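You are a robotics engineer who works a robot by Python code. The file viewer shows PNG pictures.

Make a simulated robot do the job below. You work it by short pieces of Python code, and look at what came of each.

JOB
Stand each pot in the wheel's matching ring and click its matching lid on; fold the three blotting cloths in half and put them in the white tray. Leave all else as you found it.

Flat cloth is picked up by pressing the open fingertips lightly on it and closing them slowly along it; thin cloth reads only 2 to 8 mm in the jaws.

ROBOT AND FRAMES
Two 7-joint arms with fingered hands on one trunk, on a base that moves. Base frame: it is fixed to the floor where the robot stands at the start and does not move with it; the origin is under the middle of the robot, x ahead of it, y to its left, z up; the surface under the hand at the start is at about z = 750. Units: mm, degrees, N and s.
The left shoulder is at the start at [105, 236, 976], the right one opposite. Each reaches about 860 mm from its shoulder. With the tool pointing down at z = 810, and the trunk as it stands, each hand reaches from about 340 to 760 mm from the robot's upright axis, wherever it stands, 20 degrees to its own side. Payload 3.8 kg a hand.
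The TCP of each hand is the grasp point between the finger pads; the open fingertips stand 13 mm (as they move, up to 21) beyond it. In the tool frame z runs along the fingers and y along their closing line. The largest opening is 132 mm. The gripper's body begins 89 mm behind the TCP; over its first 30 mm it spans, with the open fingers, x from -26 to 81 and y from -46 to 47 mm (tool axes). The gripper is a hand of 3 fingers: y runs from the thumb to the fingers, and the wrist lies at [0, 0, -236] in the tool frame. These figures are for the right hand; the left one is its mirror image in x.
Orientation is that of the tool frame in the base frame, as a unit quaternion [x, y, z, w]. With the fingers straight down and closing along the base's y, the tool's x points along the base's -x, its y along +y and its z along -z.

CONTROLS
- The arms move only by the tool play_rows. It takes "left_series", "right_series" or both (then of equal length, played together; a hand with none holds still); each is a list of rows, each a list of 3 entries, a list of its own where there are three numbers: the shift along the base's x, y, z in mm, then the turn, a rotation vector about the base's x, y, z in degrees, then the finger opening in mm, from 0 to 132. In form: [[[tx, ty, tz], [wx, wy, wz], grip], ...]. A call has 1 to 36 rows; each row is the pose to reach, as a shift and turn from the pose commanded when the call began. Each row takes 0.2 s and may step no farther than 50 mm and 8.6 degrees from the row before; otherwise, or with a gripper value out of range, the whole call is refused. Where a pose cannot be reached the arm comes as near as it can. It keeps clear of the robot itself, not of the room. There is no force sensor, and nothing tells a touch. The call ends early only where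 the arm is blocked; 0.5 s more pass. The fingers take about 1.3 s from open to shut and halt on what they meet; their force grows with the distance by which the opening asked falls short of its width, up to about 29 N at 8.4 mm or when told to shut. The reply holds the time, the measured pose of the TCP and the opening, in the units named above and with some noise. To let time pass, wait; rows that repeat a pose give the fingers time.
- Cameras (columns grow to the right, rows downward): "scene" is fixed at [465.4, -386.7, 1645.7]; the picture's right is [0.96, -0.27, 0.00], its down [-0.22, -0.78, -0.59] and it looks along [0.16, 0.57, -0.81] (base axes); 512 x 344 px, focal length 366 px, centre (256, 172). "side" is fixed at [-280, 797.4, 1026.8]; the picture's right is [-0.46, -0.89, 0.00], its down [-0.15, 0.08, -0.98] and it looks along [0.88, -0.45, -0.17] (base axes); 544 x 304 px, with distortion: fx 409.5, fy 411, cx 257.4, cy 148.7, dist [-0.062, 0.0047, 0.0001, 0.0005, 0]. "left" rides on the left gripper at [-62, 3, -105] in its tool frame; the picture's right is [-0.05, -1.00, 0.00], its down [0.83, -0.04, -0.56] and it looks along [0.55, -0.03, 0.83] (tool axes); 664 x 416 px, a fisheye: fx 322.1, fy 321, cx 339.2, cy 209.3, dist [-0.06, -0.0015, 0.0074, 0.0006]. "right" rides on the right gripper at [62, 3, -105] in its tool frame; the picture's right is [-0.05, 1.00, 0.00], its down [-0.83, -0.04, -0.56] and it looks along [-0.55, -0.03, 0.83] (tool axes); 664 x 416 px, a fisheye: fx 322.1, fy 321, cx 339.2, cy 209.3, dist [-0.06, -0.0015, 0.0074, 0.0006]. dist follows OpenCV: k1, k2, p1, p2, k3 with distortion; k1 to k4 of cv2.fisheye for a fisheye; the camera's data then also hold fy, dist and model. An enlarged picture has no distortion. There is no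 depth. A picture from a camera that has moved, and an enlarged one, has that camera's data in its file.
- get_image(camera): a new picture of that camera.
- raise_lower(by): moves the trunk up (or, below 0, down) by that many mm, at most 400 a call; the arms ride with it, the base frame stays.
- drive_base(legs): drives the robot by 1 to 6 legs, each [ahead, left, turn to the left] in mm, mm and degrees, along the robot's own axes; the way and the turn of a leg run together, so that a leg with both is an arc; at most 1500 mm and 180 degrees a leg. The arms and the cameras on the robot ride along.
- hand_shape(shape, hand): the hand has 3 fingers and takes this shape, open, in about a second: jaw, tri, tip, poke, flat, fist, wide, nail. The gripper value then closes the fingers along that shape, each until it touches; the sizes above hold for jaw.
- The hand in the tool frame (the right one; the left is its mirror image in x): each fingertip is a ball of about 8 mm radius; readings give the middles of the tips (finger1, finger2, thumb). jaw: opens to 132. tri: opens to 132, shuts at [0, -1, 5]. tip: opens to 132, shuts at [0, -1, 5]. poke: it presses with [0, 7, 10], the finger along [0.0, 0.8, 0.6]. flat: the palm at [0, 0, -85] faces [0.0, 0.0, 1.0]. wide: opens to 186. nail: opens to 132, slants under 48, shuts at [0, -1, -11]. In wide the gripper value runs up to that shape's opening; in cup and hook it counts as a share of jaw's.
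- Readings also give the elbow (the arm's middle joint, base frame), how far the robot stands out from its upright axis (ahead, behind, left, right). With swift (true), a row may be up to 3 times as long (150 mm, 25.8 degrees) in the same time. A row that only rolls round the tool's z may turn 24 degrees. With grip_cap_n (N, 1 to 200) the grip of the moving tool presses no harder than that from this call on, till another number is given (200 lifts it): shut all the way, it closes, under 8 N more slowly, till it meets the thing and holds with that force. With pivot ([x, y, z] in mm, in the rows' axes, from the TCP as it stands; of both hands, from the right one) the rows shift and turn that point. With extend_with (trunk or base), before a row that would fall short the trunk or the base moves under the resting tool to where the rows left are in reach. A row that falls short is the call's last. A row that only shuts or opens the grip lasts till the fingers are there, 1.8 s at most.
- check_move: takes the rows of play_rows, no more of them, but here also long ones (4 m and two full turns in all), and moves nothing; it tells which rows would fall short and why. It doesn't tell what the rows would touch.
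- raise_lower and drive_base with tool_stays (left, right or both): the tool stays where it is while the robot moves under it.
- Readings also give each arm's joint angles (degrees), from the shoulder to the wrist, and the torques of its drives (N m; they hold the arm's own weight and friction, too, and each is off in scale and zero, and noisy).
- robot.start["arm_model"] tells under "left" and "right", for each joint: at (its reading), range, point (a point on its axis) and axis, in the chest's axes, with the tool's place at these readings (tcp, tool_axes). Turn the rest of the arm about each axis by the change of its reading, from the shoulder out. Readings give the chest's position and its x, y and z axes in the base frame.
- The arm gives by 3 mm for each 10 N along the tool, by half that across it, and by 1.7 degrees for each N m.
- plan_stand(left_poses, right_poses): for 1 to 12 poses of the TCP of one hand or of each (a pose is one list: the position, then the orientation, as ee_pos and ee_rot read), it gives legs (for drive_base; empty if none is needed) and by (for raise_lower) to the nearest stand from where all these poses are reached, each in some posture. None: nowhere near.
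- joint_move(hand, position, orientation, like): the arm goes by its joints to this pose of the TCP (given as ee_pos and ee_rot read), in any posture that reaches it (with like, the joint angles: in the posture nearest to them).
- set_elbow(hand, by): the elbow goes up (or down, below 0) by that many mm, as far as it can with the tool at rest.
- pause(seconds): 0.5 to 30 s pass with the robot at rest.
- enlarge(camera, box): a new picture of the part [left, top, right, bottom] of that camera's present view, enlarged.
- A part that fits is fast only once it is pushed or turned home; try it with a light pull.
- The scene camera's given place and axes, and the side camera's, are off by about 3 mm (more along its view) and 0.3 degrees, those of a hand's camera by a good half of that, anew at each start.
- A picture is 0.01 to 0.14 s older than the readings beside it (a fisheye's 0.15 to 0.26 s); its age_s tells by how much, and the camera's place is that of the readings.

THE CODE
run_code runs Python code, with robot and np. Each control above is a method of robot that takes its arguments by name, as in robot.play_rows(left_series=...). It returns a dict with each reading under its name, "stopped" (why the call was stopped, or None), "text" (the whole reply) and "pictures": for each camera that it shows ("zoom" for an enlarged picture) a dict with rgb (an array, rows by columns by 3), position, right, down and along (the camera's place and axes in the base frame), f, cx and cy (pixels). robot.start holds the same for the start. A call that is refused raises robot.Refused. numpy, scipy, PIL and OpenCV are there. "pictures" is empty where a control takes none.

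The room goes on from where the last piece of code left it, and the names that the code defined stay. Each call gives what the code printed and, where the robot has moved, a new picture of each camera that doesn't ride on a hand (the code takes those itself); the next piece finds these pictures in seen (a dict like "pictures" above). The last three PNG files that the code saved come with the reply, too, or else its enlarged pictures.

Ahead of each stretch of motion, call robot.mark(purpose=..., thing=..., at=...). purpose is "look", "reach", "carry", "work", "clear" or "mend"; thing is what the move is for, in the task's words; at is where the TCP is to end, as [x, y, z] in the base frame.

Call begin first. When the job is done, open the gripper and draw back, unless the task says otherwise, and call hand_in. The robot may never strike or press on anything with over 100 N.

Request:
begin()

```text
The code runs in /workdir/runs/start0.
time: 0.0
left_ee_pos: [406.3, 321.8, 949.3]
left_ee_rot: [0.0, 1.0, 0.0, 0.001]
left_width: 131.9
left_shape: jaw
left_fingertips: [[-11.9, 74.6, 5.3], [11.5, 73.4, 4.7], [0.9, -75.4, 3.7]]
left_joint angles: [102.0, 96.4, -30.0, 116.7, -63.5, 115.2, -34.4]
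left_joint torques: [7.71, 6.24, 4.7, -1.4, 0.05, 0.0, -0.01]
left_elbow: [235.1, 524.2, 1047.9]
right_ee_pos: [369.4, -34.7, 919.5]
right_ee_rot: [0.0, 1.0, 0.0, 0.002]
right_width: 132.2
right_shape: jaw
right_fingertips: [[12.8, 74.1, 5.2], [-12.3, 74.4, 5.4], [0.4, -74.7, 4.8]]
right_joint angles: [123.4, 43.6, -46.0, 117.7, 109.6, -114.2, 16.9]
right_joint torques: [15.69, 1.9, 5.57, -0.34, 0.22, -0.02, 0.0]
right_elbow: [422.0, -300.4, 1023.0]
trunk travel left (down, up): [-275.0, 207.0]
robot x, y, heading: [1.4, -2.2, -0.0]
stands out: [493.0, 294.0, 593.0, 368.0]
chest position: [59.5, -0.6, 978.1]
chest axes: [[0.8296, 0.0, -0.5584], [0.0, 1.0, 0.0], [0.5584, 0.0, 0.8296]]
at 0 s; pictures: scene, side
```

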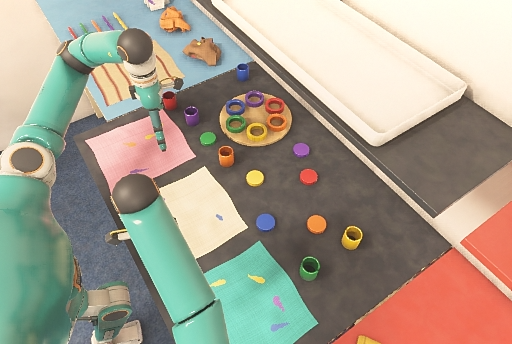

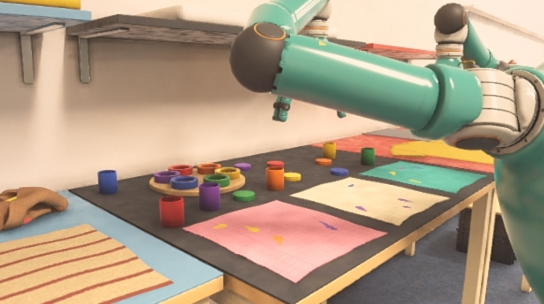

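```python
import numpy as np, cv2
from PIL import Image
print(robot.start.keys())
for k,v in robot.start['pictures'].items():
    print(k,{a:(b if a!='rgb' else b.shape) for a,b in v.items()})
print(robot.start['arm_model'])
def save(p,name,scale=1):
    im=Image.fromarray(np.asarray(p['rgb']).astype(np.uint8))
    if scale!=1: im=im.resize((int(im.width*scale),int(im.height*scale)),Image.LANCZOS)
    im.save(name)
r=robot.get_image(camera='left'); L0=r['pictures']['left']; save(L0,'l0.png',1.5)
r=robot.get_image(camera='right'); R0=r['pictures']['right']; save(R0,'r0.png',1.5)
r=robot.get_image(camera='scene'); S0=r['pictures']['scene']; save(S0,'s0.png',2.5)
print({a:(b if a!='rgb' else b.shape) for a,b in L0.items()})
```

```text
dict_keys(['stopped', 'text', 'time', 'left_ee_pos', 'left_ee_rot', 'left_width', 'left_shape', 'left_fingertips', 'left_joint angles', 'left_joint torques', 'left_elbow', 'right_ee_pos', 'right_ee_rot', 'right_width', 'right_shape', 'right_fingertips', 'right_joint angles', 'right_joint torques', 'right_elbow', 'trunk travel left (down, up)', 'robot x, y, heading', 'stands out', 'chest position', 'chest axes', 'pictures', 'arm_model'])
scene {'position': array([ 465.4, -386.7, 1645.7]), 'right': array([ 0.9626, -0.2709,  0.    ]), 'down': array([-0.2185, -0.7767, -0.5908]), 'along': array([ 0.16  ,  0.5687, -0.8068]), 'f': 366.1, 'cx': 256.0, 'cy': 172.0, 'age_s': 0.05, 'rgb': (344, 512, 3)}
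right {'position': array([ 310.7,  -31.8, 1023.2]), 'right': array([ 5.360e-02,  9.985e-01, -3.000e-04]), 'down': array([ 0.8295, -0.0444,  0.5568]), 'along': array([ 0.5559, -0.0301, -0.8307]), 'f': 322.1, 'cx': 339.2, 'cy': 209.3, 'fy': 321.0, 'dist': array([-0.06  , -0.0015,  0.0074,  0.0006]), 'model': 'fisheye', 'age_s': 0.203, 'rgb': (416, 664, 3)}
left {'position': array([ 467. ,  324.9, 1053.8]), 'right': array([ 0.0513, -0.9986,  0.0011]), 'down': array([-0.8299, -0.0421,  0.5563]), 'along': array([-0.5555, -0.0294, -0.831 ]), 'f': 322.1, 'cx': 339.2, 'cy': 209.3, 'fy': 321.0, 'dist': array([-0.06  , -0.0015,  0.0074,  0.0006]), 'model': 'fisheye', 'age_s': 0.193, 'rgb': (416, 664, 3)}
side {'position': array([-280. ,  797.4, 1026.8]), 'right': array([-0.459 , -0.8884,  0.    ]), 'down': array([-0.1539,  0.0795, -0.9849]), 'along': array([ 0.875 , -0.4521, -0.1733]), 'f': 409.5, 'cx': 257.4, 'cy': 148.7, 'fy': 411.0, 'dist': array([-0.062 ,  0.0047,  0.0001,  0.0005,  0.    ]), 'model': 'radial', 'age_s': 0.049, 'rgb': (304, 544, 3)}
{'left': {'at': [101.99, 96.42, -30.02, 116.7, -63.51, 115.16, -34.39], 'range': [[-66.0, 170.0], [-23.0, 147.0], [-147.0, 147.0], [2.0, 144.0], [-164.0, 164.0], [-115.0, 115.0], [-172.0, 172.0]], 'point': [[20.0, 173.9, 0.0], [40.0, 235.6, 23.5], [57.6, 325.3, 55.2], [107.8, 523.6, 155.1], [134.4, 472.0, 236.2], [172.2, 320.9, 365.4], [202.9, 320.9, 319.7]], 'axis': [[0.0, -0.9553, -0.2955], [-0.2077, -0.2891, 0.9345], [-0.1828, -0.927, -0.3274], [0.936, -0.0622, -0.3465], [-0.1867, 0.7468, -0.6383], [0.6846, 0.5649, 0.4607], [-0.5584, 0.0002, 0.8296]], 'slides': [False, False, False, False, False, False, False], 'tcp': [304.1, 320.9, 169.3], 'tool_axes': [[-0.8296, -0.0001, -0.5584], [0.0, 1.0, -0.0002], [0.5584, -0.0002, -0.8296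]]}, 'right': {'at': [123.38, 43.6, -46.01, 117.72, 109.6, -114.2, 16.94], 'range': [[-66.0, 170.0], [-23.0, 147.0], [-147.0, 147.0], [2.0, 144.0], [-164.0, 164.0], [-115.0, 115.0], [-172.0, 172.0]], 'point': [[20.0, -173.9, 0.0], [37.0, -233.6, 30.2], [109.4, -260.6, 88.5], [274.8, -298.8, 240.1], [249.9, -211.5, 281.3], [159.0, -34.9, 319.9], [189.8, -34.9, 274.4]], 'axis': [[0.0, -0.9553, 0.2955], [0.5502, -0.2468, -0.7978], [0.7479, -0.2793, 0.6022], [-0.6538, -0.467, 0.5954], [-0.4495, 0.8727, 0.1908], [0.7927, 0.2913, 0.5356], [0.5599, -0.0001, -0.8286]], 'slides': [False, False, False, False, False, False, False], 'tcp': [291.3, -34.9, 124.1], 'tool_axes': [[-0.8286, 0.0001, -0.5599], [0.0002, 1.0, 0.0], [0.5599, -0.0001, -0.8286]]}}
{'position': array([ 467. ,  324.9, 1053.8]), 'right': array([ 0.0513, -0.9986,  0.0011]), 'down': array([-0.8299, -0.0421,  0.5563]), 'along': array([-0.5555, -0.0294, -0.831 ]), 'f': 322.1, 'cx': 339.2, 'cy': 209.3, 'fy': 321.0, 'dist': array([-0.06  , -0.0015,  0.0074,  0.0006]), 'model': 'fisheye', 'age_s': 0.193, 'rgb': (416, 664, 3)}
at 0 s; pictures: l0.png, r0.png, s0.png
```

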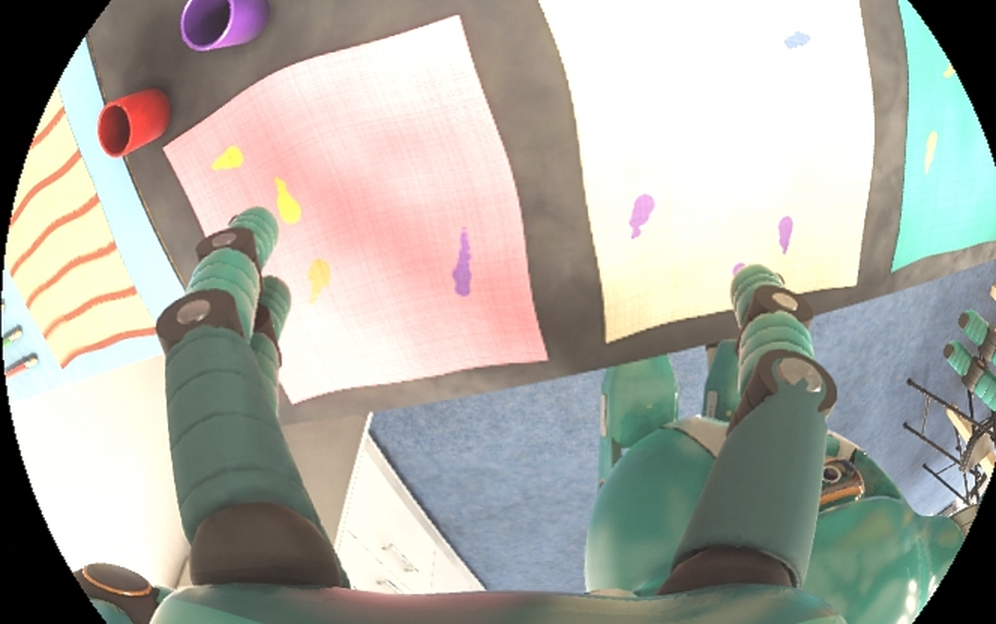

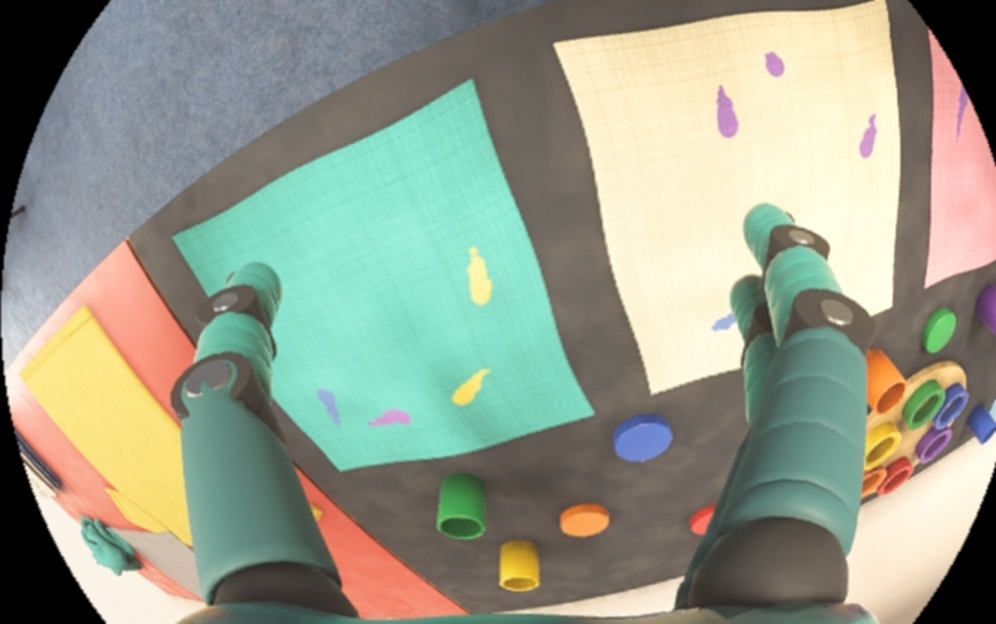

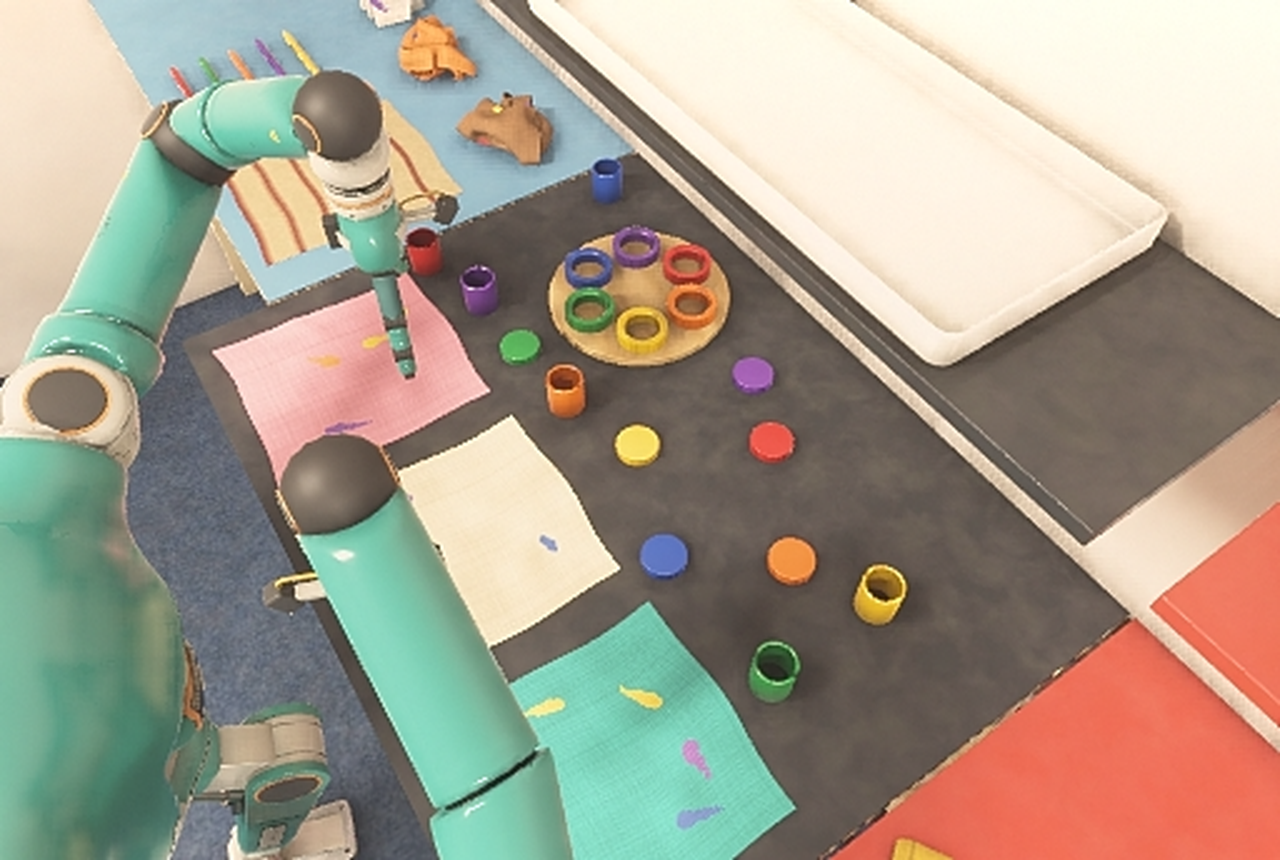

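```python
Z={}
def zoom(cam,box,name):
    r=robot.enlarge(camera=cam,box=box); p=r['pictures']['zoom']; Z[name]=p; save(p,name+'.png')
    print(name,{a:(np.round(b,4).tolist() if a!='rgb' else b.shape) for a,b in p.items() if a not in('model',)})
    return p
zoom('scene',[155,50,305,170],'za')
zoom('scene',[235,135,385,290],'zb')
zoom('side',[85,125,315,245],'zc');
```

```text
za {'position': [465.4, -386.7, 1645.7], 'right': [0.9626, -0.2709, 0.0], 'down': [-0.2185, -0.7767, -0.5908], 'along': [0.16, 0.5687, -0.8068], 'f': 1049.4, 'cx': 330.5, 'cy': 349.7, 'age_s': 0.05, 'rgb': (344, 512, 3)}
zb {'position': [465.4, -386.7, 1645.7], 'right': [0.9626, -0.2709, 0.0], 'down': [-0.2185, -0.7767, -0.5908], 'along': [0.16, 0.5687, -0.8068], 'f': 812.4, 'cx': 136.2, 'cy': 82.1, 'age_s': 0.05, 'rgb': (344, 512, 3)}
zc {'position': [-280.0, 797.4, 1026.8], 'right': [-0.459, -0.8884, 0.0], 'down': [-0.1539, 0.0795, -0.9849], 'along': [0.875, -0.4521, -0.1733], 'f': 956.4, 'cx': 408.7, 'cy': 67.7, 'age_s': 0.049, 'rgb': (307, 544, 3)}
at 0 s; pictures: za.png, zb.png, zc.png
```

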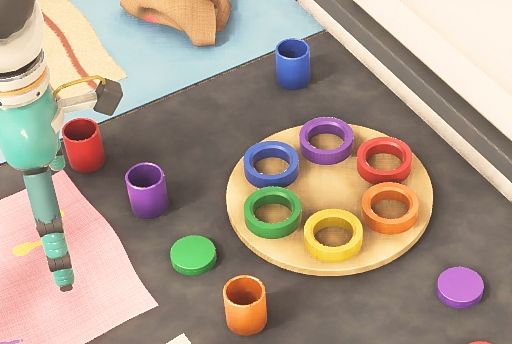

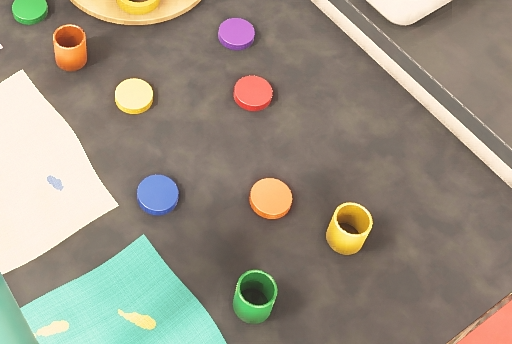

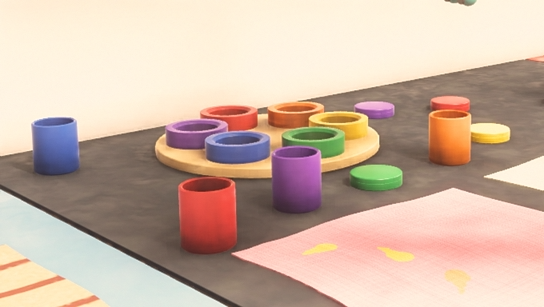

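```python
from scipy.spatial.transform import Rotation as Rot
from scipy.optimize import least_squares
def camR(p):
    R=np.array([p['right'],p['down'],p['along']],float)
    U,_,Vt=np.linalg.svd(R); return U@Vt
def proj(p,X):
    X=np.atleast_2d(np.asarray(X,float)); c=(X-p['position'])@camR(p).T
    fy=p.get('fy',p['f']); m=p.get('model',None)
    if m=='fisheye':
        r=np.hypot(c[:,0],c[:,1]); th=np.arctan2(r,c[:,2]); k=p['dist']
        td=th*(1+k[0]*th**2+k[1]*th**4+k[2]*th**6+k[3]*th**8)
        s=td/np.maximum(r,1e-9); x=c[:,0]*s;y=c[:,1]*s
    else:
        x=c[:,0]/c[:,2]; y=c[:,1]/c[:,2]
        if m=='radial':
            k=p['dist']; r2=x*x+y*y; d=1+k[0]*r2+k[1]*r2**2+k[4]*r2**3
            x,y=x*d+2*k[2]*x*y+k[3]*(r2+2*x*x), y*d+k[2]*(r2+2*y*y)+2*k[3]*x*y
    return np.stack([p['f']*x+p['cx'],fy*y+p['cy']],1)
def ray(p,uv):
    uv=np.atleast_2d(np.asarray(uv,float)); fy=p.get('fy',p['f']); m=p.get('model',None)
    x=(uv[:,0]-p['cx'])/p['f']; y=(uv[:,1]-p['cy'])/fy
    if m=='fisheye':
        td=np.hypot(x,y); th=td.copy(); k=p['dist']
        for i in range(20): th=td/(1+k[0]*th**2+k[1]*th**4+k[2]*th**6+k[3]*th**8)
        s=np.sin(th)/np.maximum(td,1e-9); d=np.stack([x*s,y*s,np.cos(th)],1)
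    else:
        if m=='radial':
            k=p['dist']; x0,y0=x.copy(),y.copy()
            for i in range(20):
                r2=x*x+y*y; dd=1+k[0]*r2+k[1]*r2**2+k[4]*r2**3
                x,y=(x0-2*k[2]*x*y-k[3]*(r2+2*x*x))/dd,(y0-k[2]*(r2+2*y*y)-2*k[3]*x*y)/dd
        d=np.stack([x,y,np.ones_like(x)],1); d/=np.linalg.norm(d,axis=1,keepdims=True)
    return d@camR(p)
def onz(p,uv,z):
    d=ray(p,uv); t=(z-p['position'][2])/d[:,2]; return p['position']+d*t[:,None]
def tri(obs):
    A=np.zeros((3,3));b=np.zeros(3)
    for p,uv in obs:
        d=ray(p,uv)[0]; M=np.eye(3)-np.outer(d,d); A+=M; b+=M@p['position']
    X=np.linalg.solve(A,b)
    return X,[np.round(proj(p,X)[0]-uv,1).tolist() for p,uv in obs]
np.set_printoptions(precision=1,suppress=True,linewidth=160)
# triangulate tops
pairs={'blue pot':((293,48),(55,121)),'red pot':((81,131),(207,183)),'purple pot':((145,175),(296,151)),'orange pot':((245,290),(450,114)),
'green lid':((193,252),(377,172)),'purple lid':((461,284),(375,106)),'blue ring':((271,158),(237,139)),'green ring':((272,206),(313,135)),'yellow ring':((333,230),(338,117)),
'orange ring':((390,203),(296,107)),'red ring':((385,155),(229,110)),'purple ring':((327,134),(196,126))}
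for k,(a,b) in pairs.items(): print(k,*tri([(Z['za'],a),(Z['zc'],b)]))
print('pink corner',*tri([(Z['za'],(157,306)),(Z['zc'],(454,188))]),*tri([(Z['za'],(64,172)),(Z['zc'],(233,255))]))
zoom('scene',[213,85,298,150],'zw')
zoom('side',[140,150,255,210],'zw2')
zoom('side',[0,0,272,152],'zs');
```

```text
blue pot [716.7 680.2 803.6] [[0.2, -3.7], [3.0, 3.4]]
red pot [438.5 601.3 802.4] [[0.7, -4.5], [4.9, 4.6]]
purple pot [498.3 505.  803.6] [[0.7, -3.4], [3.2, 2.9]]
orange pot [569.3 307.6 803.7] [[0.8, -2.3], [1.9, 1.5]]
green lid [530.7 410.4 763.9] [[0.8, -2.7], [2.5, 2.0]]
purple lid [803.  284.2 764.6] [[0.7, -2.3], [1.5, 1.3]]
blue ring [646.6 514.2 782.5] [[0.5, -2.8], [2.3, 2.2]]
green ring [629.1 437.9 782.2] [[0.6, -2.5], [2.1, 1.9]]
yellow ring [686.2 384.1 783.4] [[0.9, -3.6], [2.8, 2.5]]
orange ring [759.9 406.7 782.9] [[0.7, -3.4], [2.4, 2.3]]
red ring [777.6 482.6 783.4] [[0.6, -3.3], [2.4, 2.4]]
purple ring [721.4 536.6 782.5] [[0.5, -3.0], [2.3, 2.4]]
pink corner [478.8 353.5 753.8] [[1.2, -3.0], [3.1, 2.1]] [407.3 591.7 752.1] [[0.9, -3.8], [4.6, 3.9]]
zw {'position': [465.4, -386.7, 1645.7], 'right': [0.9626, -0.2709, 0.0], 'down': [-0.2185, -0.7767, -0.5908], 'along': [0.16, 0.5687, -0.8068], 'f': 1937.3, 'cx': 258.6, 'cy': 460.4, 'age_s': 0.05, 'rgb': (344, 512, 3)}
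zw2 {'position': [-280.0, 797.4, 1026.8], 'right': [-0.459, -0.8884, 0.0], 'down': [-0.1539, 0.0795, -0.9849], 'along': [0.875, -0.4521, -0.1733], 'f': 1923.0, 'cx': 555.1, 'cy': 6.0, 'age_s': 0.049, 'rgb': (307, 544, 3)}
zs {'position': [-280.0, 797.4, 1026.8], 'right': [-0.459, -0.8884, 0.0], 'down': [-0.1539, 0.0795, -0.9849], 'along': [0.875, -0.4521, -0.1733], 'f': 791.8, 'cx': 515.5, 'cy': 298.6, 'age_s': 0.049, 'rgb': (307, 544, 3)}
at 0 s; pictures: zw.png, zw2.png, zs.png
```

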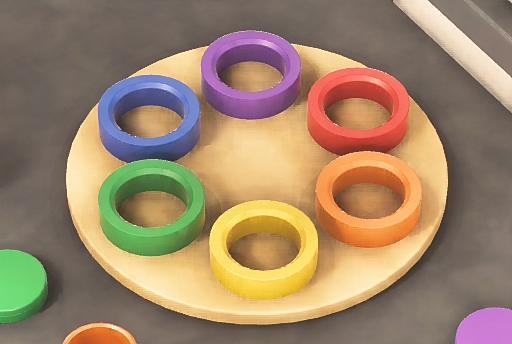

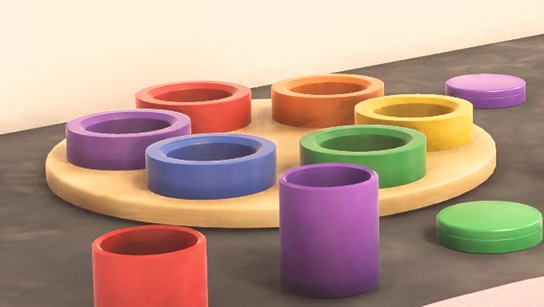

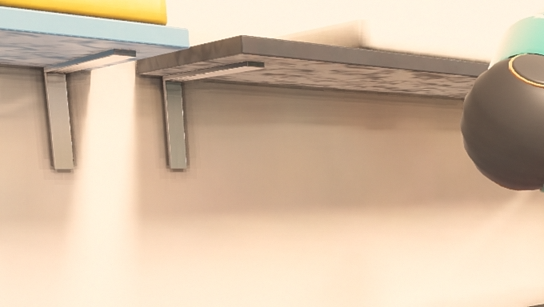

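```python
zoom('scene',[190,0,512,230],'zt')
zoom('scene',[340,60,512,230],'zt2')
zoom('side',[240,0,544,170],'zs2');
```

```text
zt {'position': [465.4, -386.7, 1645.7], 'right': [0.9626, -0.2709, 0.0], 'down': [-0.2185, -0.7767, -0.5908], 'along': [0.16, 0.5687, -0.8068], 'f': 547.5, 'cx': 129.1, 'cy': 257.3, 'age_s': 0.05, 'rgb': (344, 512, 3)}
zt2 {'position': [465.4, -386.7, 1645.7], 'right': [0.9626, -0.2709, 0.0], 'down': [-0.2185, -0.7767, -0.5908], 'along': [0.16, 0.5687, -0.8068], 'f': 740.7, 'cx': -6.0, 'cy': 226.6, 'age_s': 0.05, 'rgb': (344, 512, 3)}
zs2 {'position': [-280.0, 797.4, 1026.8], 'right': [-0.459, -0.8884, 0.0], 'down': [-0.1539, 0.0795, -0.9849], 'along': [0.875, -0.4521, -0.1733], 'f': 705.7, 'cx': 30.2, 'cy': 267.5, 'age_s': 0.049, 'rgb': (307, 544, 3)}
at 0 s; pictures: zt.png, zt2.png, zs2.png
```

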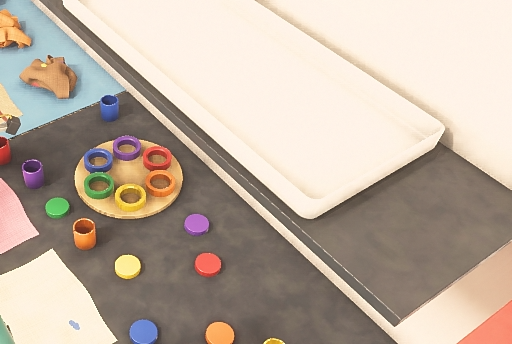

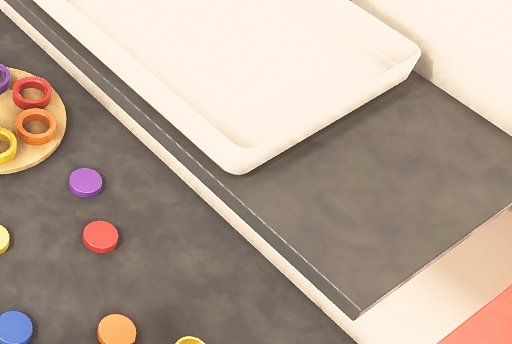

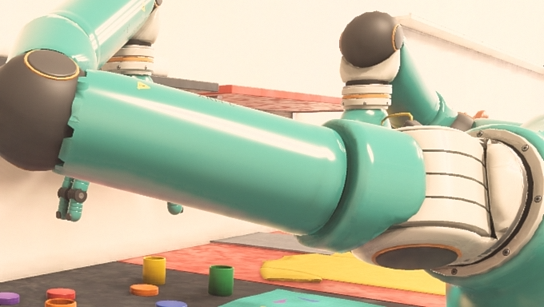

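```python
print('red shelf corner',*tri([(S0,(1156/2.5,603/2.5)),(Z['zs2'],(231,85))]))
for z in (1100,1110,1120,1130,1140):
    a=onz(Z['zt'],[(402,319),(200,141),(42,0),(511,215)],z); b=onz(Z['zs'],[(243,36),(139,60)],z)
    d=a[2]-a[0]; d/=np.linalg.norm(d); n=np.array([d[1],-d[0],0])
    print(z,a.tolist() and a,b,'off',(b[0]-a[0])@n,'ang',np.degrees(np.arctan2(d[1],d[0])))
print('table',onz(S0,np.array([(183,341),(637,153),(1130,617),(830,858),(300,545),(410,775)])/2.5,750))
```

```text
red shelf corner [ 832.5 -235.8 1140.5] [[0.8, -2.2], [1.5, 1.0]]
1100 [[ 849.8 -170.4 1100. ]
 [ 730.6  172.8 1100. ]
 [ 578.4  620.6 1100. ]
 [1073.6  -71.4 1100. ]] [[ 237.4  715.  1100. ]
 [ 395.4  765.6 1100. ]] off -291.9561539912153 ang 108.93632196733861
1110 [[ 842.7 -174.4 1110. ]
 [ 725.7  162.6 1110. ]
 [ 576.3  602.1 1110. ]
 [1062.5  -77.2 1110. ]] [[ 308.   703.7 1110. ]
 [ 487.6  761.3 1110. ]] off -220.80893825366468 ang 108.93632196733861
1120 [[ 835.7 -178.3 1120. ]
 [ 720.9  152.3 1120. ]
 [ 574.3  583.7 1120. ]
 [1051.3  -83.  1120. ]] [[ 378.7  692.5 1120. ]
 [ 579.9  757.  1120. ]] off -149.66172251611425 ang 108.93632196733861
1130 [[ 828.7 -182.3 1130. ]
 [ 716.   142.1 1130. ]
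 [ 572.2  565.2 1130. ]
 [1040.2  -88.7 1130. ]] [[ 449.4  681.2 1130. ]
 [ 672.2  752.6 1130. ]] off -78.51450677856393 ang 108.93632196733861
1140 [[ 821.6 -186.3 1140. ]
 [ 711.2  131.8 1140. ]
 [ 570.1  546.7 1140. ]
 [1029.   -94.5 1140. ]] [[ 520.1  669.9 1140. ]
 [ 764.4  748.3 1140. ]] off -7.367291041013411 ang 108.93632196733861
table [[ 107.6  545.   750. ]
 [ 783.5  760.9  750. ]
 [1074.5 -130.8  750. ]
 [ 678.5 -263.2  750. ]
 [ 236.6  194.5  750. ]
 [ 322.5  -87.4  750. ]]
at 0 s; pictures: none, as the robot has not moved
```

```python
TA=np.radians(18.9); U=np.array([np.cos(TA),np.sin(TA),0]); V=np.array([-np.sin(TA),np.cos(TA),0]); EZ=np.array([0,0,1.])
def uv(X): X=np.asarray(X,float); return np.stack([X@U,X@V,X[...,2]],-1)
def xy(u,v,z): return u*U+v*V+z*EZ
for k,p,z in [('green pot',(256,286),803),('yellow pot',(352,217),803),('yellow lid',(134,93),764),('red lid',(253,90),764),('blue lid',(157,192),764),('orange lid',(271,196),764),('purple lid',(237,31),764),('orange pot',(70,36),803)]:
    X=onz(Z['zb'],p,z)[0]; print(k,X,uv(X))
print('tray rim',uv(onz(Z['zt'],[(310,206),(443,127),(63,0),(240,0)],1165)))
print('tray base',uv(onz(Z['zt'],[(312,219),(436,146),(66,8)],1141)))
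R0q=Rot.from_quat([0,1,0,0])
def ori(yaw,tilt=0,flip=False):
    # yaw: base heading of the direction in which the fingers lean; tilt: lean of fingers forward
    return Rot.from_euler('z',yaw,degrees=True)*Rot.from_euler('y',-tilt,degrees=True)*R0q*Rot.from_euler('z',180 if flip else 0,degrees=True)
def pose(X,R): return [float(a) for a in X]+[float(a) for a in R.as_quat()]
rings={'blue':(646.6,514.2),'green':(629.1,437.9),'yellow':(686.2,384.1),'orange':(759.9,406.7),'red':(777.6,482.6),'purple':(721.4,536.6)}
for k,v in rings.items(): print(k,uv(np.array([*v,782.])))
for t in (0,15,30):
    r=robot.plan_stand(left_poses=[pose([*v,820],ori(19,t)) for v in rings.values()]); print(t,r['text'])
    r=robot.plan_stand(right_poses=[pose([*v,820],ori(19,t)) for v in rings.values()]); print(t,r['text'])
```

```text
green pot [683.4 -92.2 803. ] [ 616.7 -308.6  803. ]
yellow pot [818.7 -44.2 803. ] [ 760.3 -307.   803. ]
yellow lid [632.6 218.3 764. ] [669.2   1.6 764. ]
red lid [786.9 179.9 764. ] [802.8 -84.7 764. ]
blue lid [619.6  67.4 764. ] [ 608.1 -136.9  764. ]
orange lid [751.9  24.5 764. ] [ 719.3 -220.4  764. ]
purple lid [801.3 282.3 764. ] [849.5   7.5 764. ]
orange pot [567.8 305.1 803. ] [636.  104.7 803. ]
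tray rim [[ 731.1 -285.8 1165. ]
 [ 976.4 -286.8 1165. ]
 [ 725.3  270.8 1165. ]
 [ 967.   104.  1165. ]]
tray base [[ 738.7 -290.5 1141. ]
 [ 969.2 -294.1 1141. ]
 [ 736.8  284.8 1141. ]]
blue [778.3 277.  782. ]
green [737.  210.5 782. ]
yellow [773.6 141.1 782. ]
orange [850.7 138.6 782. ]
red [892.  204.7 782. ]
purple [856.3 274.  782. ]
0 legs: [[225.0, 75.0, 0.0]]
by: 100.0
0 legs: [[75.0, 150.0, 0.0], [0.0, 0.0, 90.0]]
by: 0.0
15 legs: [[150.0, 75.0, 0.0]]
by: 100.0
15 legs: [[150.0, 150.0, 0.0], [0.0, 0.0, 60.0]]
by: 100.0
30 legs: [[75.0, 75.0, 0.0]]
by: 0.0
30 legs: [[75.0, 150.0, 0.0], [0.0, 0.0, 60.0]]
by: 0.0
at 0 s; pictures: scene, side
```

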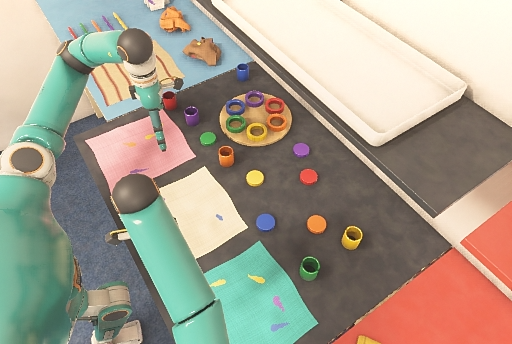

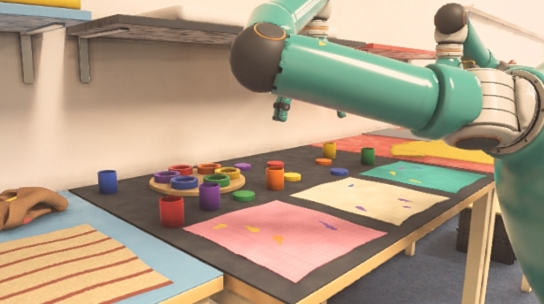

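```python
zoom('scene',[0,150,260,344],'zl')
zoom('side',[344,130,544,304],'zl2')
zoom('left',[330,200,664,416],'zl3');
```

```text
zl {'position': [465.4, -386.7, 1645.7], 'right': [0.9626, -0.2709, 0.0], 'down': [-0.2185, -0.7767, -0.5908], 'along': [0.16, 0.5687, -0.8068], 'f': 649.1, 'cx': 453.9, 'cy': 39.0, 'age_s': 0.05, 'rgb': (344, 512, 3)}
zl2 {'position': [-280.0, 797.4, 1026.8], 'right': [-0.459, -0.8884, 0.0], 'down': [-0.1539, 0.0795, -0.9849], 'along': [0.875, -0.4521, -0.1733], 'f': 697.8, 'cx': 31.2, 'cy': 32.6, 'age_s': 0.049, 'rgb': (307, 544, 3)}
zl3 {'position': [467.0, 324.9, 1053.8], 'right': [0.0513, -0.9986, 0.0011], 'down': [-0.8299, -0.0421, 0.5563], 'along': [-0.5555, -0.0294, -0.831], 'f': 302.2, 'cx': 15.8, 'cy': 15.8, 'age_s': 0.193, 'rgb': (664, 664, 3)}
at 0 s; pictures: zl.png, zl2.png, zl3.png
```

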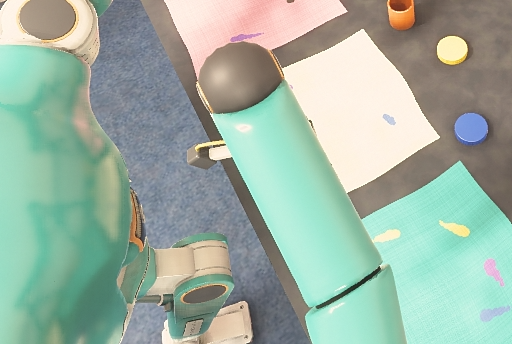

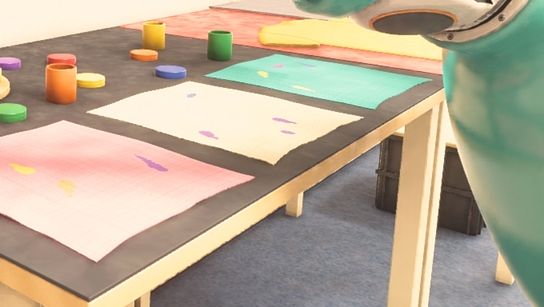

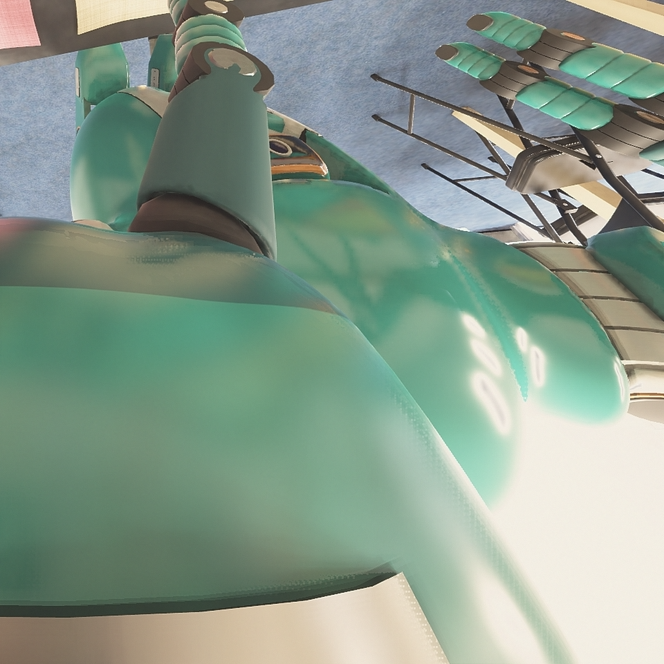

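```python
SD=robot.start['pictures']['side']
for px in [(494,160),(497,195),(507,225),(520,255),(542,295)]:
    d=ray(SD,px)[0]
    for y in (0,80):
        t=(y-SD['position'][1])/d[1]; print(px,SD['position']+t*d,end=' ')
    print()
# table front edge from side & hand cameras
print(uv(onz(Z['zl2'],[(88,301),(443,90)],750)))
print(uv(onz(L0,np.array([(370,412),(600,367),(800,316),(990,272)])/1.5,750)))
print(uv(onz(R0,np.array([(128,238),(300,108),(550,2)])/1.5,750)))
AM=robot.start['arm_model']
def fk(hand,q,chest=None,full=False):
    m=AM[hand]; Rr=np.eye(3); t=np.zeros(3); pts=[]
    for i in range(7):
        a=np.array(m['axis'][i]); a=a/np.linalg.norm(a); p=np.array(m['point'][i])
        pts.append(Rr@p+t)
        Ri=Rot.from_rotvec(a*np.radians(q[i]-m['at'][i])).as_matrix()
        t=Rr@(p-Ri@p)+t; Rr=Rr@Ri
    tcp=Rr@np.array(m['tcp'])+t; Rt=Rr@np.array(m['tool_axes']).T
    if chest is not None:
        cp,cR=chest; tcp=cp+cR@tcp; Rt=cR@Rt; pts=[cp+cR@p for p in pts]
    return (tcp,Rt,np.array(pts)) if full else (tcp,Rt)
def chest_of(r): return np.array(r['chest position']),np.array(r['chest axes']).T
C0=chest_of(robot.start)
for h in ('left','right'): print(fk(h,robot.start[h+'_joint angles'],C0,True))
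r=robot.check_move(left_series=[[[300,150,-130],[0,0,0],60]]); print(r['text']); print(r.keys())
r=robot.check_move(left_series=[[[200,100,-130],[0,0,0],60]]); print(r['text'])
```

```text
(494, 160) [211.4   0.  862.3] (494, 160) [162.1  80.  878.8] 
(497, 195) [197.1   0.  792.2] (497, 195) [149.2  80.  815.7] 
(507, 225) [169.2   0.  736.9] (507, 225) [124.1  80.  766. ] 
(520, 255) [135.9   0.  685.4] (520, 255) [ 94.2  80.  719.7] 
(542, 295) [ 84.6   0.  624. ] (542, 295) [ 48.   80.  664.4] 
[[ 282.4  484.4  750. ]
 [ 260.5 -362.3  750. ]]
[[ 281.2  365.9  750. ]
 [ 279.1  153.3  750. ]
 [ 277.6  -37.9  750. ]
 [ 248.3 -373.9  750. ]]
[[ 266.8 -460.9  750. ]
 [ 268.1 -259.7  750. ]
 [ 272.5 -102.3  750. ]]
(array([406.2, 320.3, 948.8]), array([[-1.,  0., -0.],
       [ 0.,  1.,  0.],
       [ 0.,  0., -1.]]), array([[  76.1,  173.3,  966.9],
       [ 105.8,  235. ,  975.3],
       [ 138.1,  324.7,  991.7],
       [ 235.6,  523. , 1046.6],
       [ 302.9,  471.4, 1099. ],
       [ 406.4,  320.2, 1185.2],
       [ 406.3,  320.2, 1130.1]]))
(array([370.5, -35.4, 918.6]), array([[-1., -0.,  0.],
       [-0.,  1.,  0.],
       [-0.,  0., -1.]]), array([[  76.1, -174.5,  966.9],
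       [ 107.1, -234.2,  982.5],
       [ 199.7, -261.2,  990.5],
       [ 421.5, -299.4, 1024. ],
       [ 423.9, -212.1, 1072.1],
       [ 370.1,  -35.5, 1154.9],
       [ 370.2,  -35.5, 1099.9]]))
left hand would fall short: row 1 (row 1: the arm is stretched; short by 29.0 mm and 0.0 degrees; no clear posture reaches the last pose from here; it does with the base 100.0 mm ahead and 0.0 to the left; it does with the tool turned by [21.0, -21.0, 0.0] degrees about the base axes; with extend_with the robot looks for a place from which the rows are in reach)
left fingertips at the last pose, as now bent (base frame): [[718.0, 545.0, 814.0], [694.0, 545.0, 814.0], [706.0, 396.0, 815.0]]
dict_keys(['stopped', 'text', 'left hand would fall short', 'left fingertips at the last pose, as now bent (base frame)', 'pictures'])
every row is in reach
left fingertips at the last pose, as now bent (base frame): [[618.0, 495.0, 814.0], [594.0, 495.0, 814.0], [606.0, 346.0, 815.0]]
at 0 s; pictures: scene, side
```

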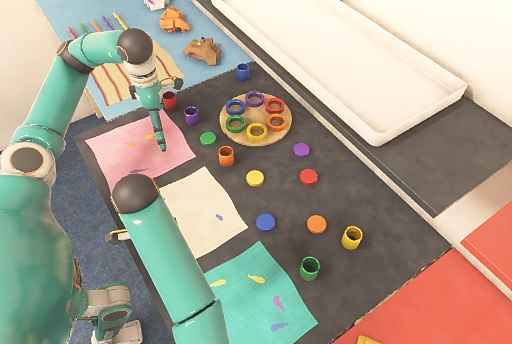

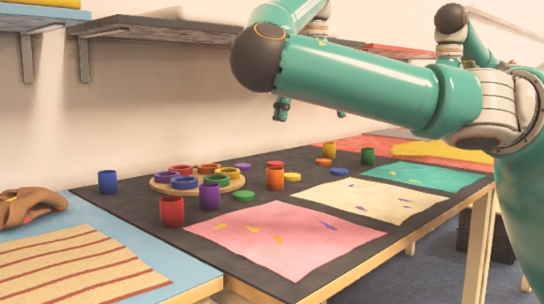

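```python
zoom('side',[405,0,495,60],'zwr')
zoom('scene',[100,20,185,80],'zwl')
zoom('side',[60,0,150,55],'zsh');
print(proj(Z['zwr'],[[370.1,-35.5,1154.9],[370.1,-35.5,1154.9+36]]),proj(Z['zwl'],[[406.4,320.2,1185.2],[406.4+36,320.2,1185.2]]))
```

```text
zwr {'position': [-280.0, 797.4, 1026.8], 'right': [-0.459, -0.8884, 0.0], 'down': [-0.1539, 0.0795, -0.9849], 'along': [0.875, -0.4521, -0.1733], 'f': 1988.2, 'cx': -683.9, 'cy': 740.6, 'age_s': 0.049, 'rgb': (307, 544, 3)}
zwl {'position': [465.4, -386.7, 1645.7], 'right': [0.9626, -0.2709, 0.0], 'down': [-0.2185, -0.7767, -0.5908], 'along': [0.16, 0.5687, -0.8068], 'f': 2098.7, 'cx': 906.7, 'cy': 871.5, 'age_s': 0.05, 'rgb': (344, 512, 3)}
zsh {'position': [-280.0, 797.4, 1026.8], 'right': [-0.459, -0.8884, 0.0], 'down': [-0.1539, 0.0795, -0.9849], 'along': [0.875, -0.4521, -0.1733], 'f': 2180.2, 'cx': 1098.3, 'cy': 808.0, 'age_s': 0.049, 'rgb': (307, 544, 3)}
[[267.1 110.7]
 [273.5  29.6]] [[224.8 146.2]
 [324.4 130.2]]
at 0 s; pictures: zwr.png, zwl.png, zsh.png
```

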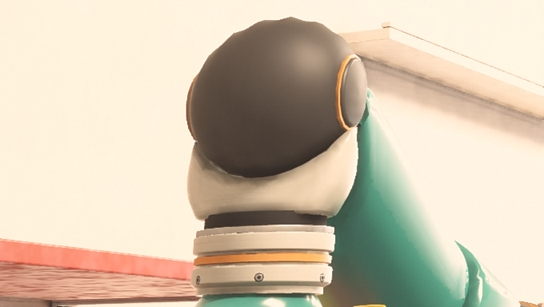

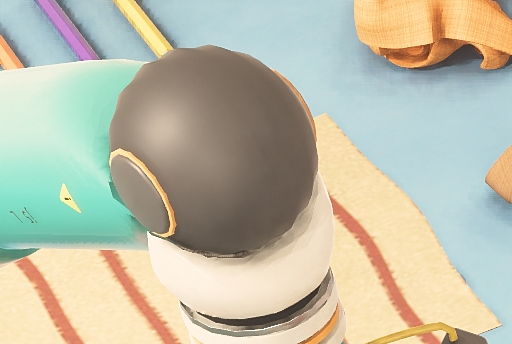

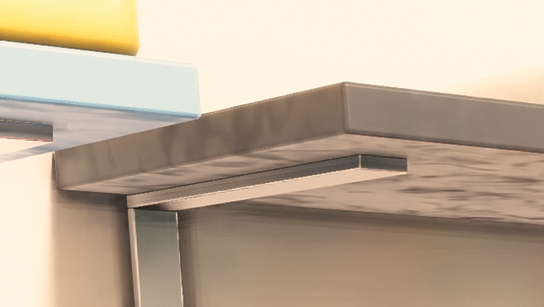

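```python
from scipy.spatial import ConvexHull
from scipy.ndimage import map_coordinates, gaussian_filter
import copy
OB={}
def add(n,x,y,kind): OB[n]=dict(c=np.array([x,y],float),kind=kind)
for n,x,y in [('blue',716.7,680.2),('red',438.5,601.3),('purple',498.3,505),('orange',569.3,307.6),('green',683.4,-92.2),('yellow',818.7,-44.2)]: add(n+' pot',x,y,'pot')
for n,x,y in [('green',530.7,410.4),('purple',803,284.2),('yellow',632.6,218.3),('red',786.9,179.9),('blue',619.6,67.4),('orange',751.9,24.5)]: add(n+' lid',x,y,'lid')
DIM={'pot':(21.5,53.),'lid':(23.5,13.)}; ZT=750.
TH=np.linspace(0,2*np.pi,90,endpoint=False)
def cylpts(c,r,z0,z1):
    a=np.stack([c[0]+r*np.cos(TH),c[1]+r*np.sin(TH)],1)
    return np.vstack([np.c_[a,np.full(len(TH),z0)],np.c_[a,np.full(len(TH),z1)]])
def hull2(P): h=ConvexHull(P); return P[h.vertices],h.equations
def sdist(P,pts):
    _,eq=hull2(P); return (pts@eq[:,:2].T+eq[:,2]).max(1)
def resample(poly,n):
    q=np.vstack([poly,poly[:1]]); s=np.r_[0,np.cumsum(np.linalg.norm(np.diff(q,axis=0),axis=1))]
    t=np.linspace(0,s[-1],n,endpoint=False); p=np.stack([np.interp(t,s,q[:,0]),np.interp(t,s,q[:,1])],1)
    tg=np.roll(p,-1,0)-np.roll(p,1,0); tg/=np.linalg.norm(tg,axis=1,keepdims=True); nn=np.stack([tg[:,1],-tg[:,0]],1)
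    if ((p-p.mean(0))*nn).sum()<0: nn=-nn
    return p,nn
def zoomat(cam,base,X,half):
    u=proj(base,X)[0]; H,W=base['rgb'].shape[:2]
    hw=half; hh=half*(H/W if cam in('scene','side') else 1)
    u=np.array([np.clip(u[0],hw,W-hw),np.clip(u[1],hh,H-hh)])
    box=[int(round(a)) for a in (u[0]-hw,u[1]-hh,u[0]+hw,u[1]+hh)]
    p=robot.enlarge(camera=cam,box=box)['pictures']['zoom']; p['cam']=cam; return p
HUE={'red':0,'orange':11,'yellow':24,'green':65,'blue':113,'purple':140}
def cmask(rgb,col,smin=70):
    h=cv2.cvtColor(np.ascontiguousarray(rgb,dtype=np.uint8),cv2.COLOR_RGB2HSV).astype(int)
    d=np.abs((h[...,0]-HUE[col]+90)%180-90); tol={'red':7,'orange':8,'yellow':8,'green':16,'blue':14,'purple':15}[col]
    return (d<=tol)&(h[...,1]>smin)&(h[...,2]>35)
def edges(p,P,w=6,n=72):
    poly,_=hull2(P); q,nn=resample(poly,n); im=gaussian_filter(p['rgb'].astype(float),(0.8,0.8,0))
    t=np.arange(-w,w+.01,.25); S=q[:,None]+nn[:,None]*t[None,:,None]
    v=np.stack([map_coordinates(im[...,k],[S[...,1],S[...,0]],order=1,mode='nearest') for k in range(3)],-1)
    ch=v-v.mean(-1,keepdims=True)*0.7
    g=np.linalg.norm(ch[:,2:]-ch[:,:-2],axis=-1); i=g.argmax(1); gm=g.max(1)
    H,W=im.shape[:2]; e=q+nn*t[i+1][:,None]
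    ok=(gm>2.0)&(i>1)&(i<g.shape[1]-2)&(e[:,0]>3)&(e[:,0]<W-4)&(e[:,1]>3)&(e[:,1]<H-4)
    return e[ok]
def outline(p,col,P0,smin=70):
    # shift the predicted outline onto the colour blob, then find sub-pixel edges
    m=cmask(p['rgb'],col,smin).astype(np.float32); T=np.zeros(m.shape,np.float32); poly,_=hull2(P0)
    cv2.fillConvexPoly(T,np.round(poly).astype(np.int32),1); T2=cv2.dilate(T,np.ones((11,11)))
    K=2*T-T2; from scipy.signal import fftconvolve
    C=fftconvolve(m,K[::-1,::-1],'full'); H,W=m.shape; w=40
    C=C[H-1-w:H+w,W-1-w:W+w]; j,i=np.unravel_index(C.argmax(),C.shape); P=P0+[i-w,j-w]
    for wd in (8,5):
        e=edges(p,P,wd); c=P.mean(0)
        s=least_squares(lambda a:sdist((P-c)*a[2:]+c+a[:2],e),[0,0,1,1],loss='cauchy',f_scale=1.).x; P=(P-c)*s[2:]+c+s[:2]
    e=edges(p,P,4); return e[np.abs(sdist(P,e))<3]
def show(items,name,cols=4,size=256):
    ims=[]
    for p,e,P in items:
        im=np.ascontiguousarray(p['rgb'],dtype=np.uint8).copy(); c=e.mean(0); h=max(40,np.abs(e-c).max()*1.35); s=size/(2*h)
        M=np.array([[s,0,size/2-s*c[0]],[0,s,size/2-s*c[1]]]); im=cv2.warpAffine(im,M,(size,size),flags=cv2.INTER_CUBIC)
        for a in e: cv2.circle(im,tuple(np.round(M@[*a,1]).astype(int).tolist()),1,(255,255,255),-1)
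        if P is not None: cv2.polylines(im,[np.round(np.c_[hull2(P)[0],np.ones(len(hull2(P)[0]))]@M.T).astype(np.int32)],True,(0,0,0),1)
        ims.append(im)
    while len(ims)%cols: ims.append(np.zeros_like(ims[0]))
    Image.fromarray(np.vstack([np.hstack(ims[i:i+cols]) for i in range(0,len(ims),cols)])).save(name)
OBS=[]
BASE={'scene':S0,'side':SD,'left':L0,'right':R0}
vis={'scene':list(OB),'side':list(OB),'left':['red pot'],'right':['green pot','yellow pot','orange lid','blue lid','green lid','blue pot']}
for cam in vis:
    it=[]
    for n in vis[cam]:
        o=OB[n]; r,h=DIM[o['kind']]
        p=zoomat(cam,BASE[cam],[*o['c'],ZT+h/2],44 if cam!='left' else 50)
        try:
            e=outline(p,n.split()[0],proj(p,cylpts(o['c'],r,ZT,ZT+h)))
            OBS.append(dict(p=p,n=n,e=e,cam=cam)); it.append((p,e,None))
        except Exception as ex: print(cam,n,ex)
    if cam=='left': keep=it; continue
    if cam=='right': it+=keep
    show(it,'o_'+cam+'.png')
```

```text
at 0 s; pictures: o_scene.png, o_side.png, o_right.png
```

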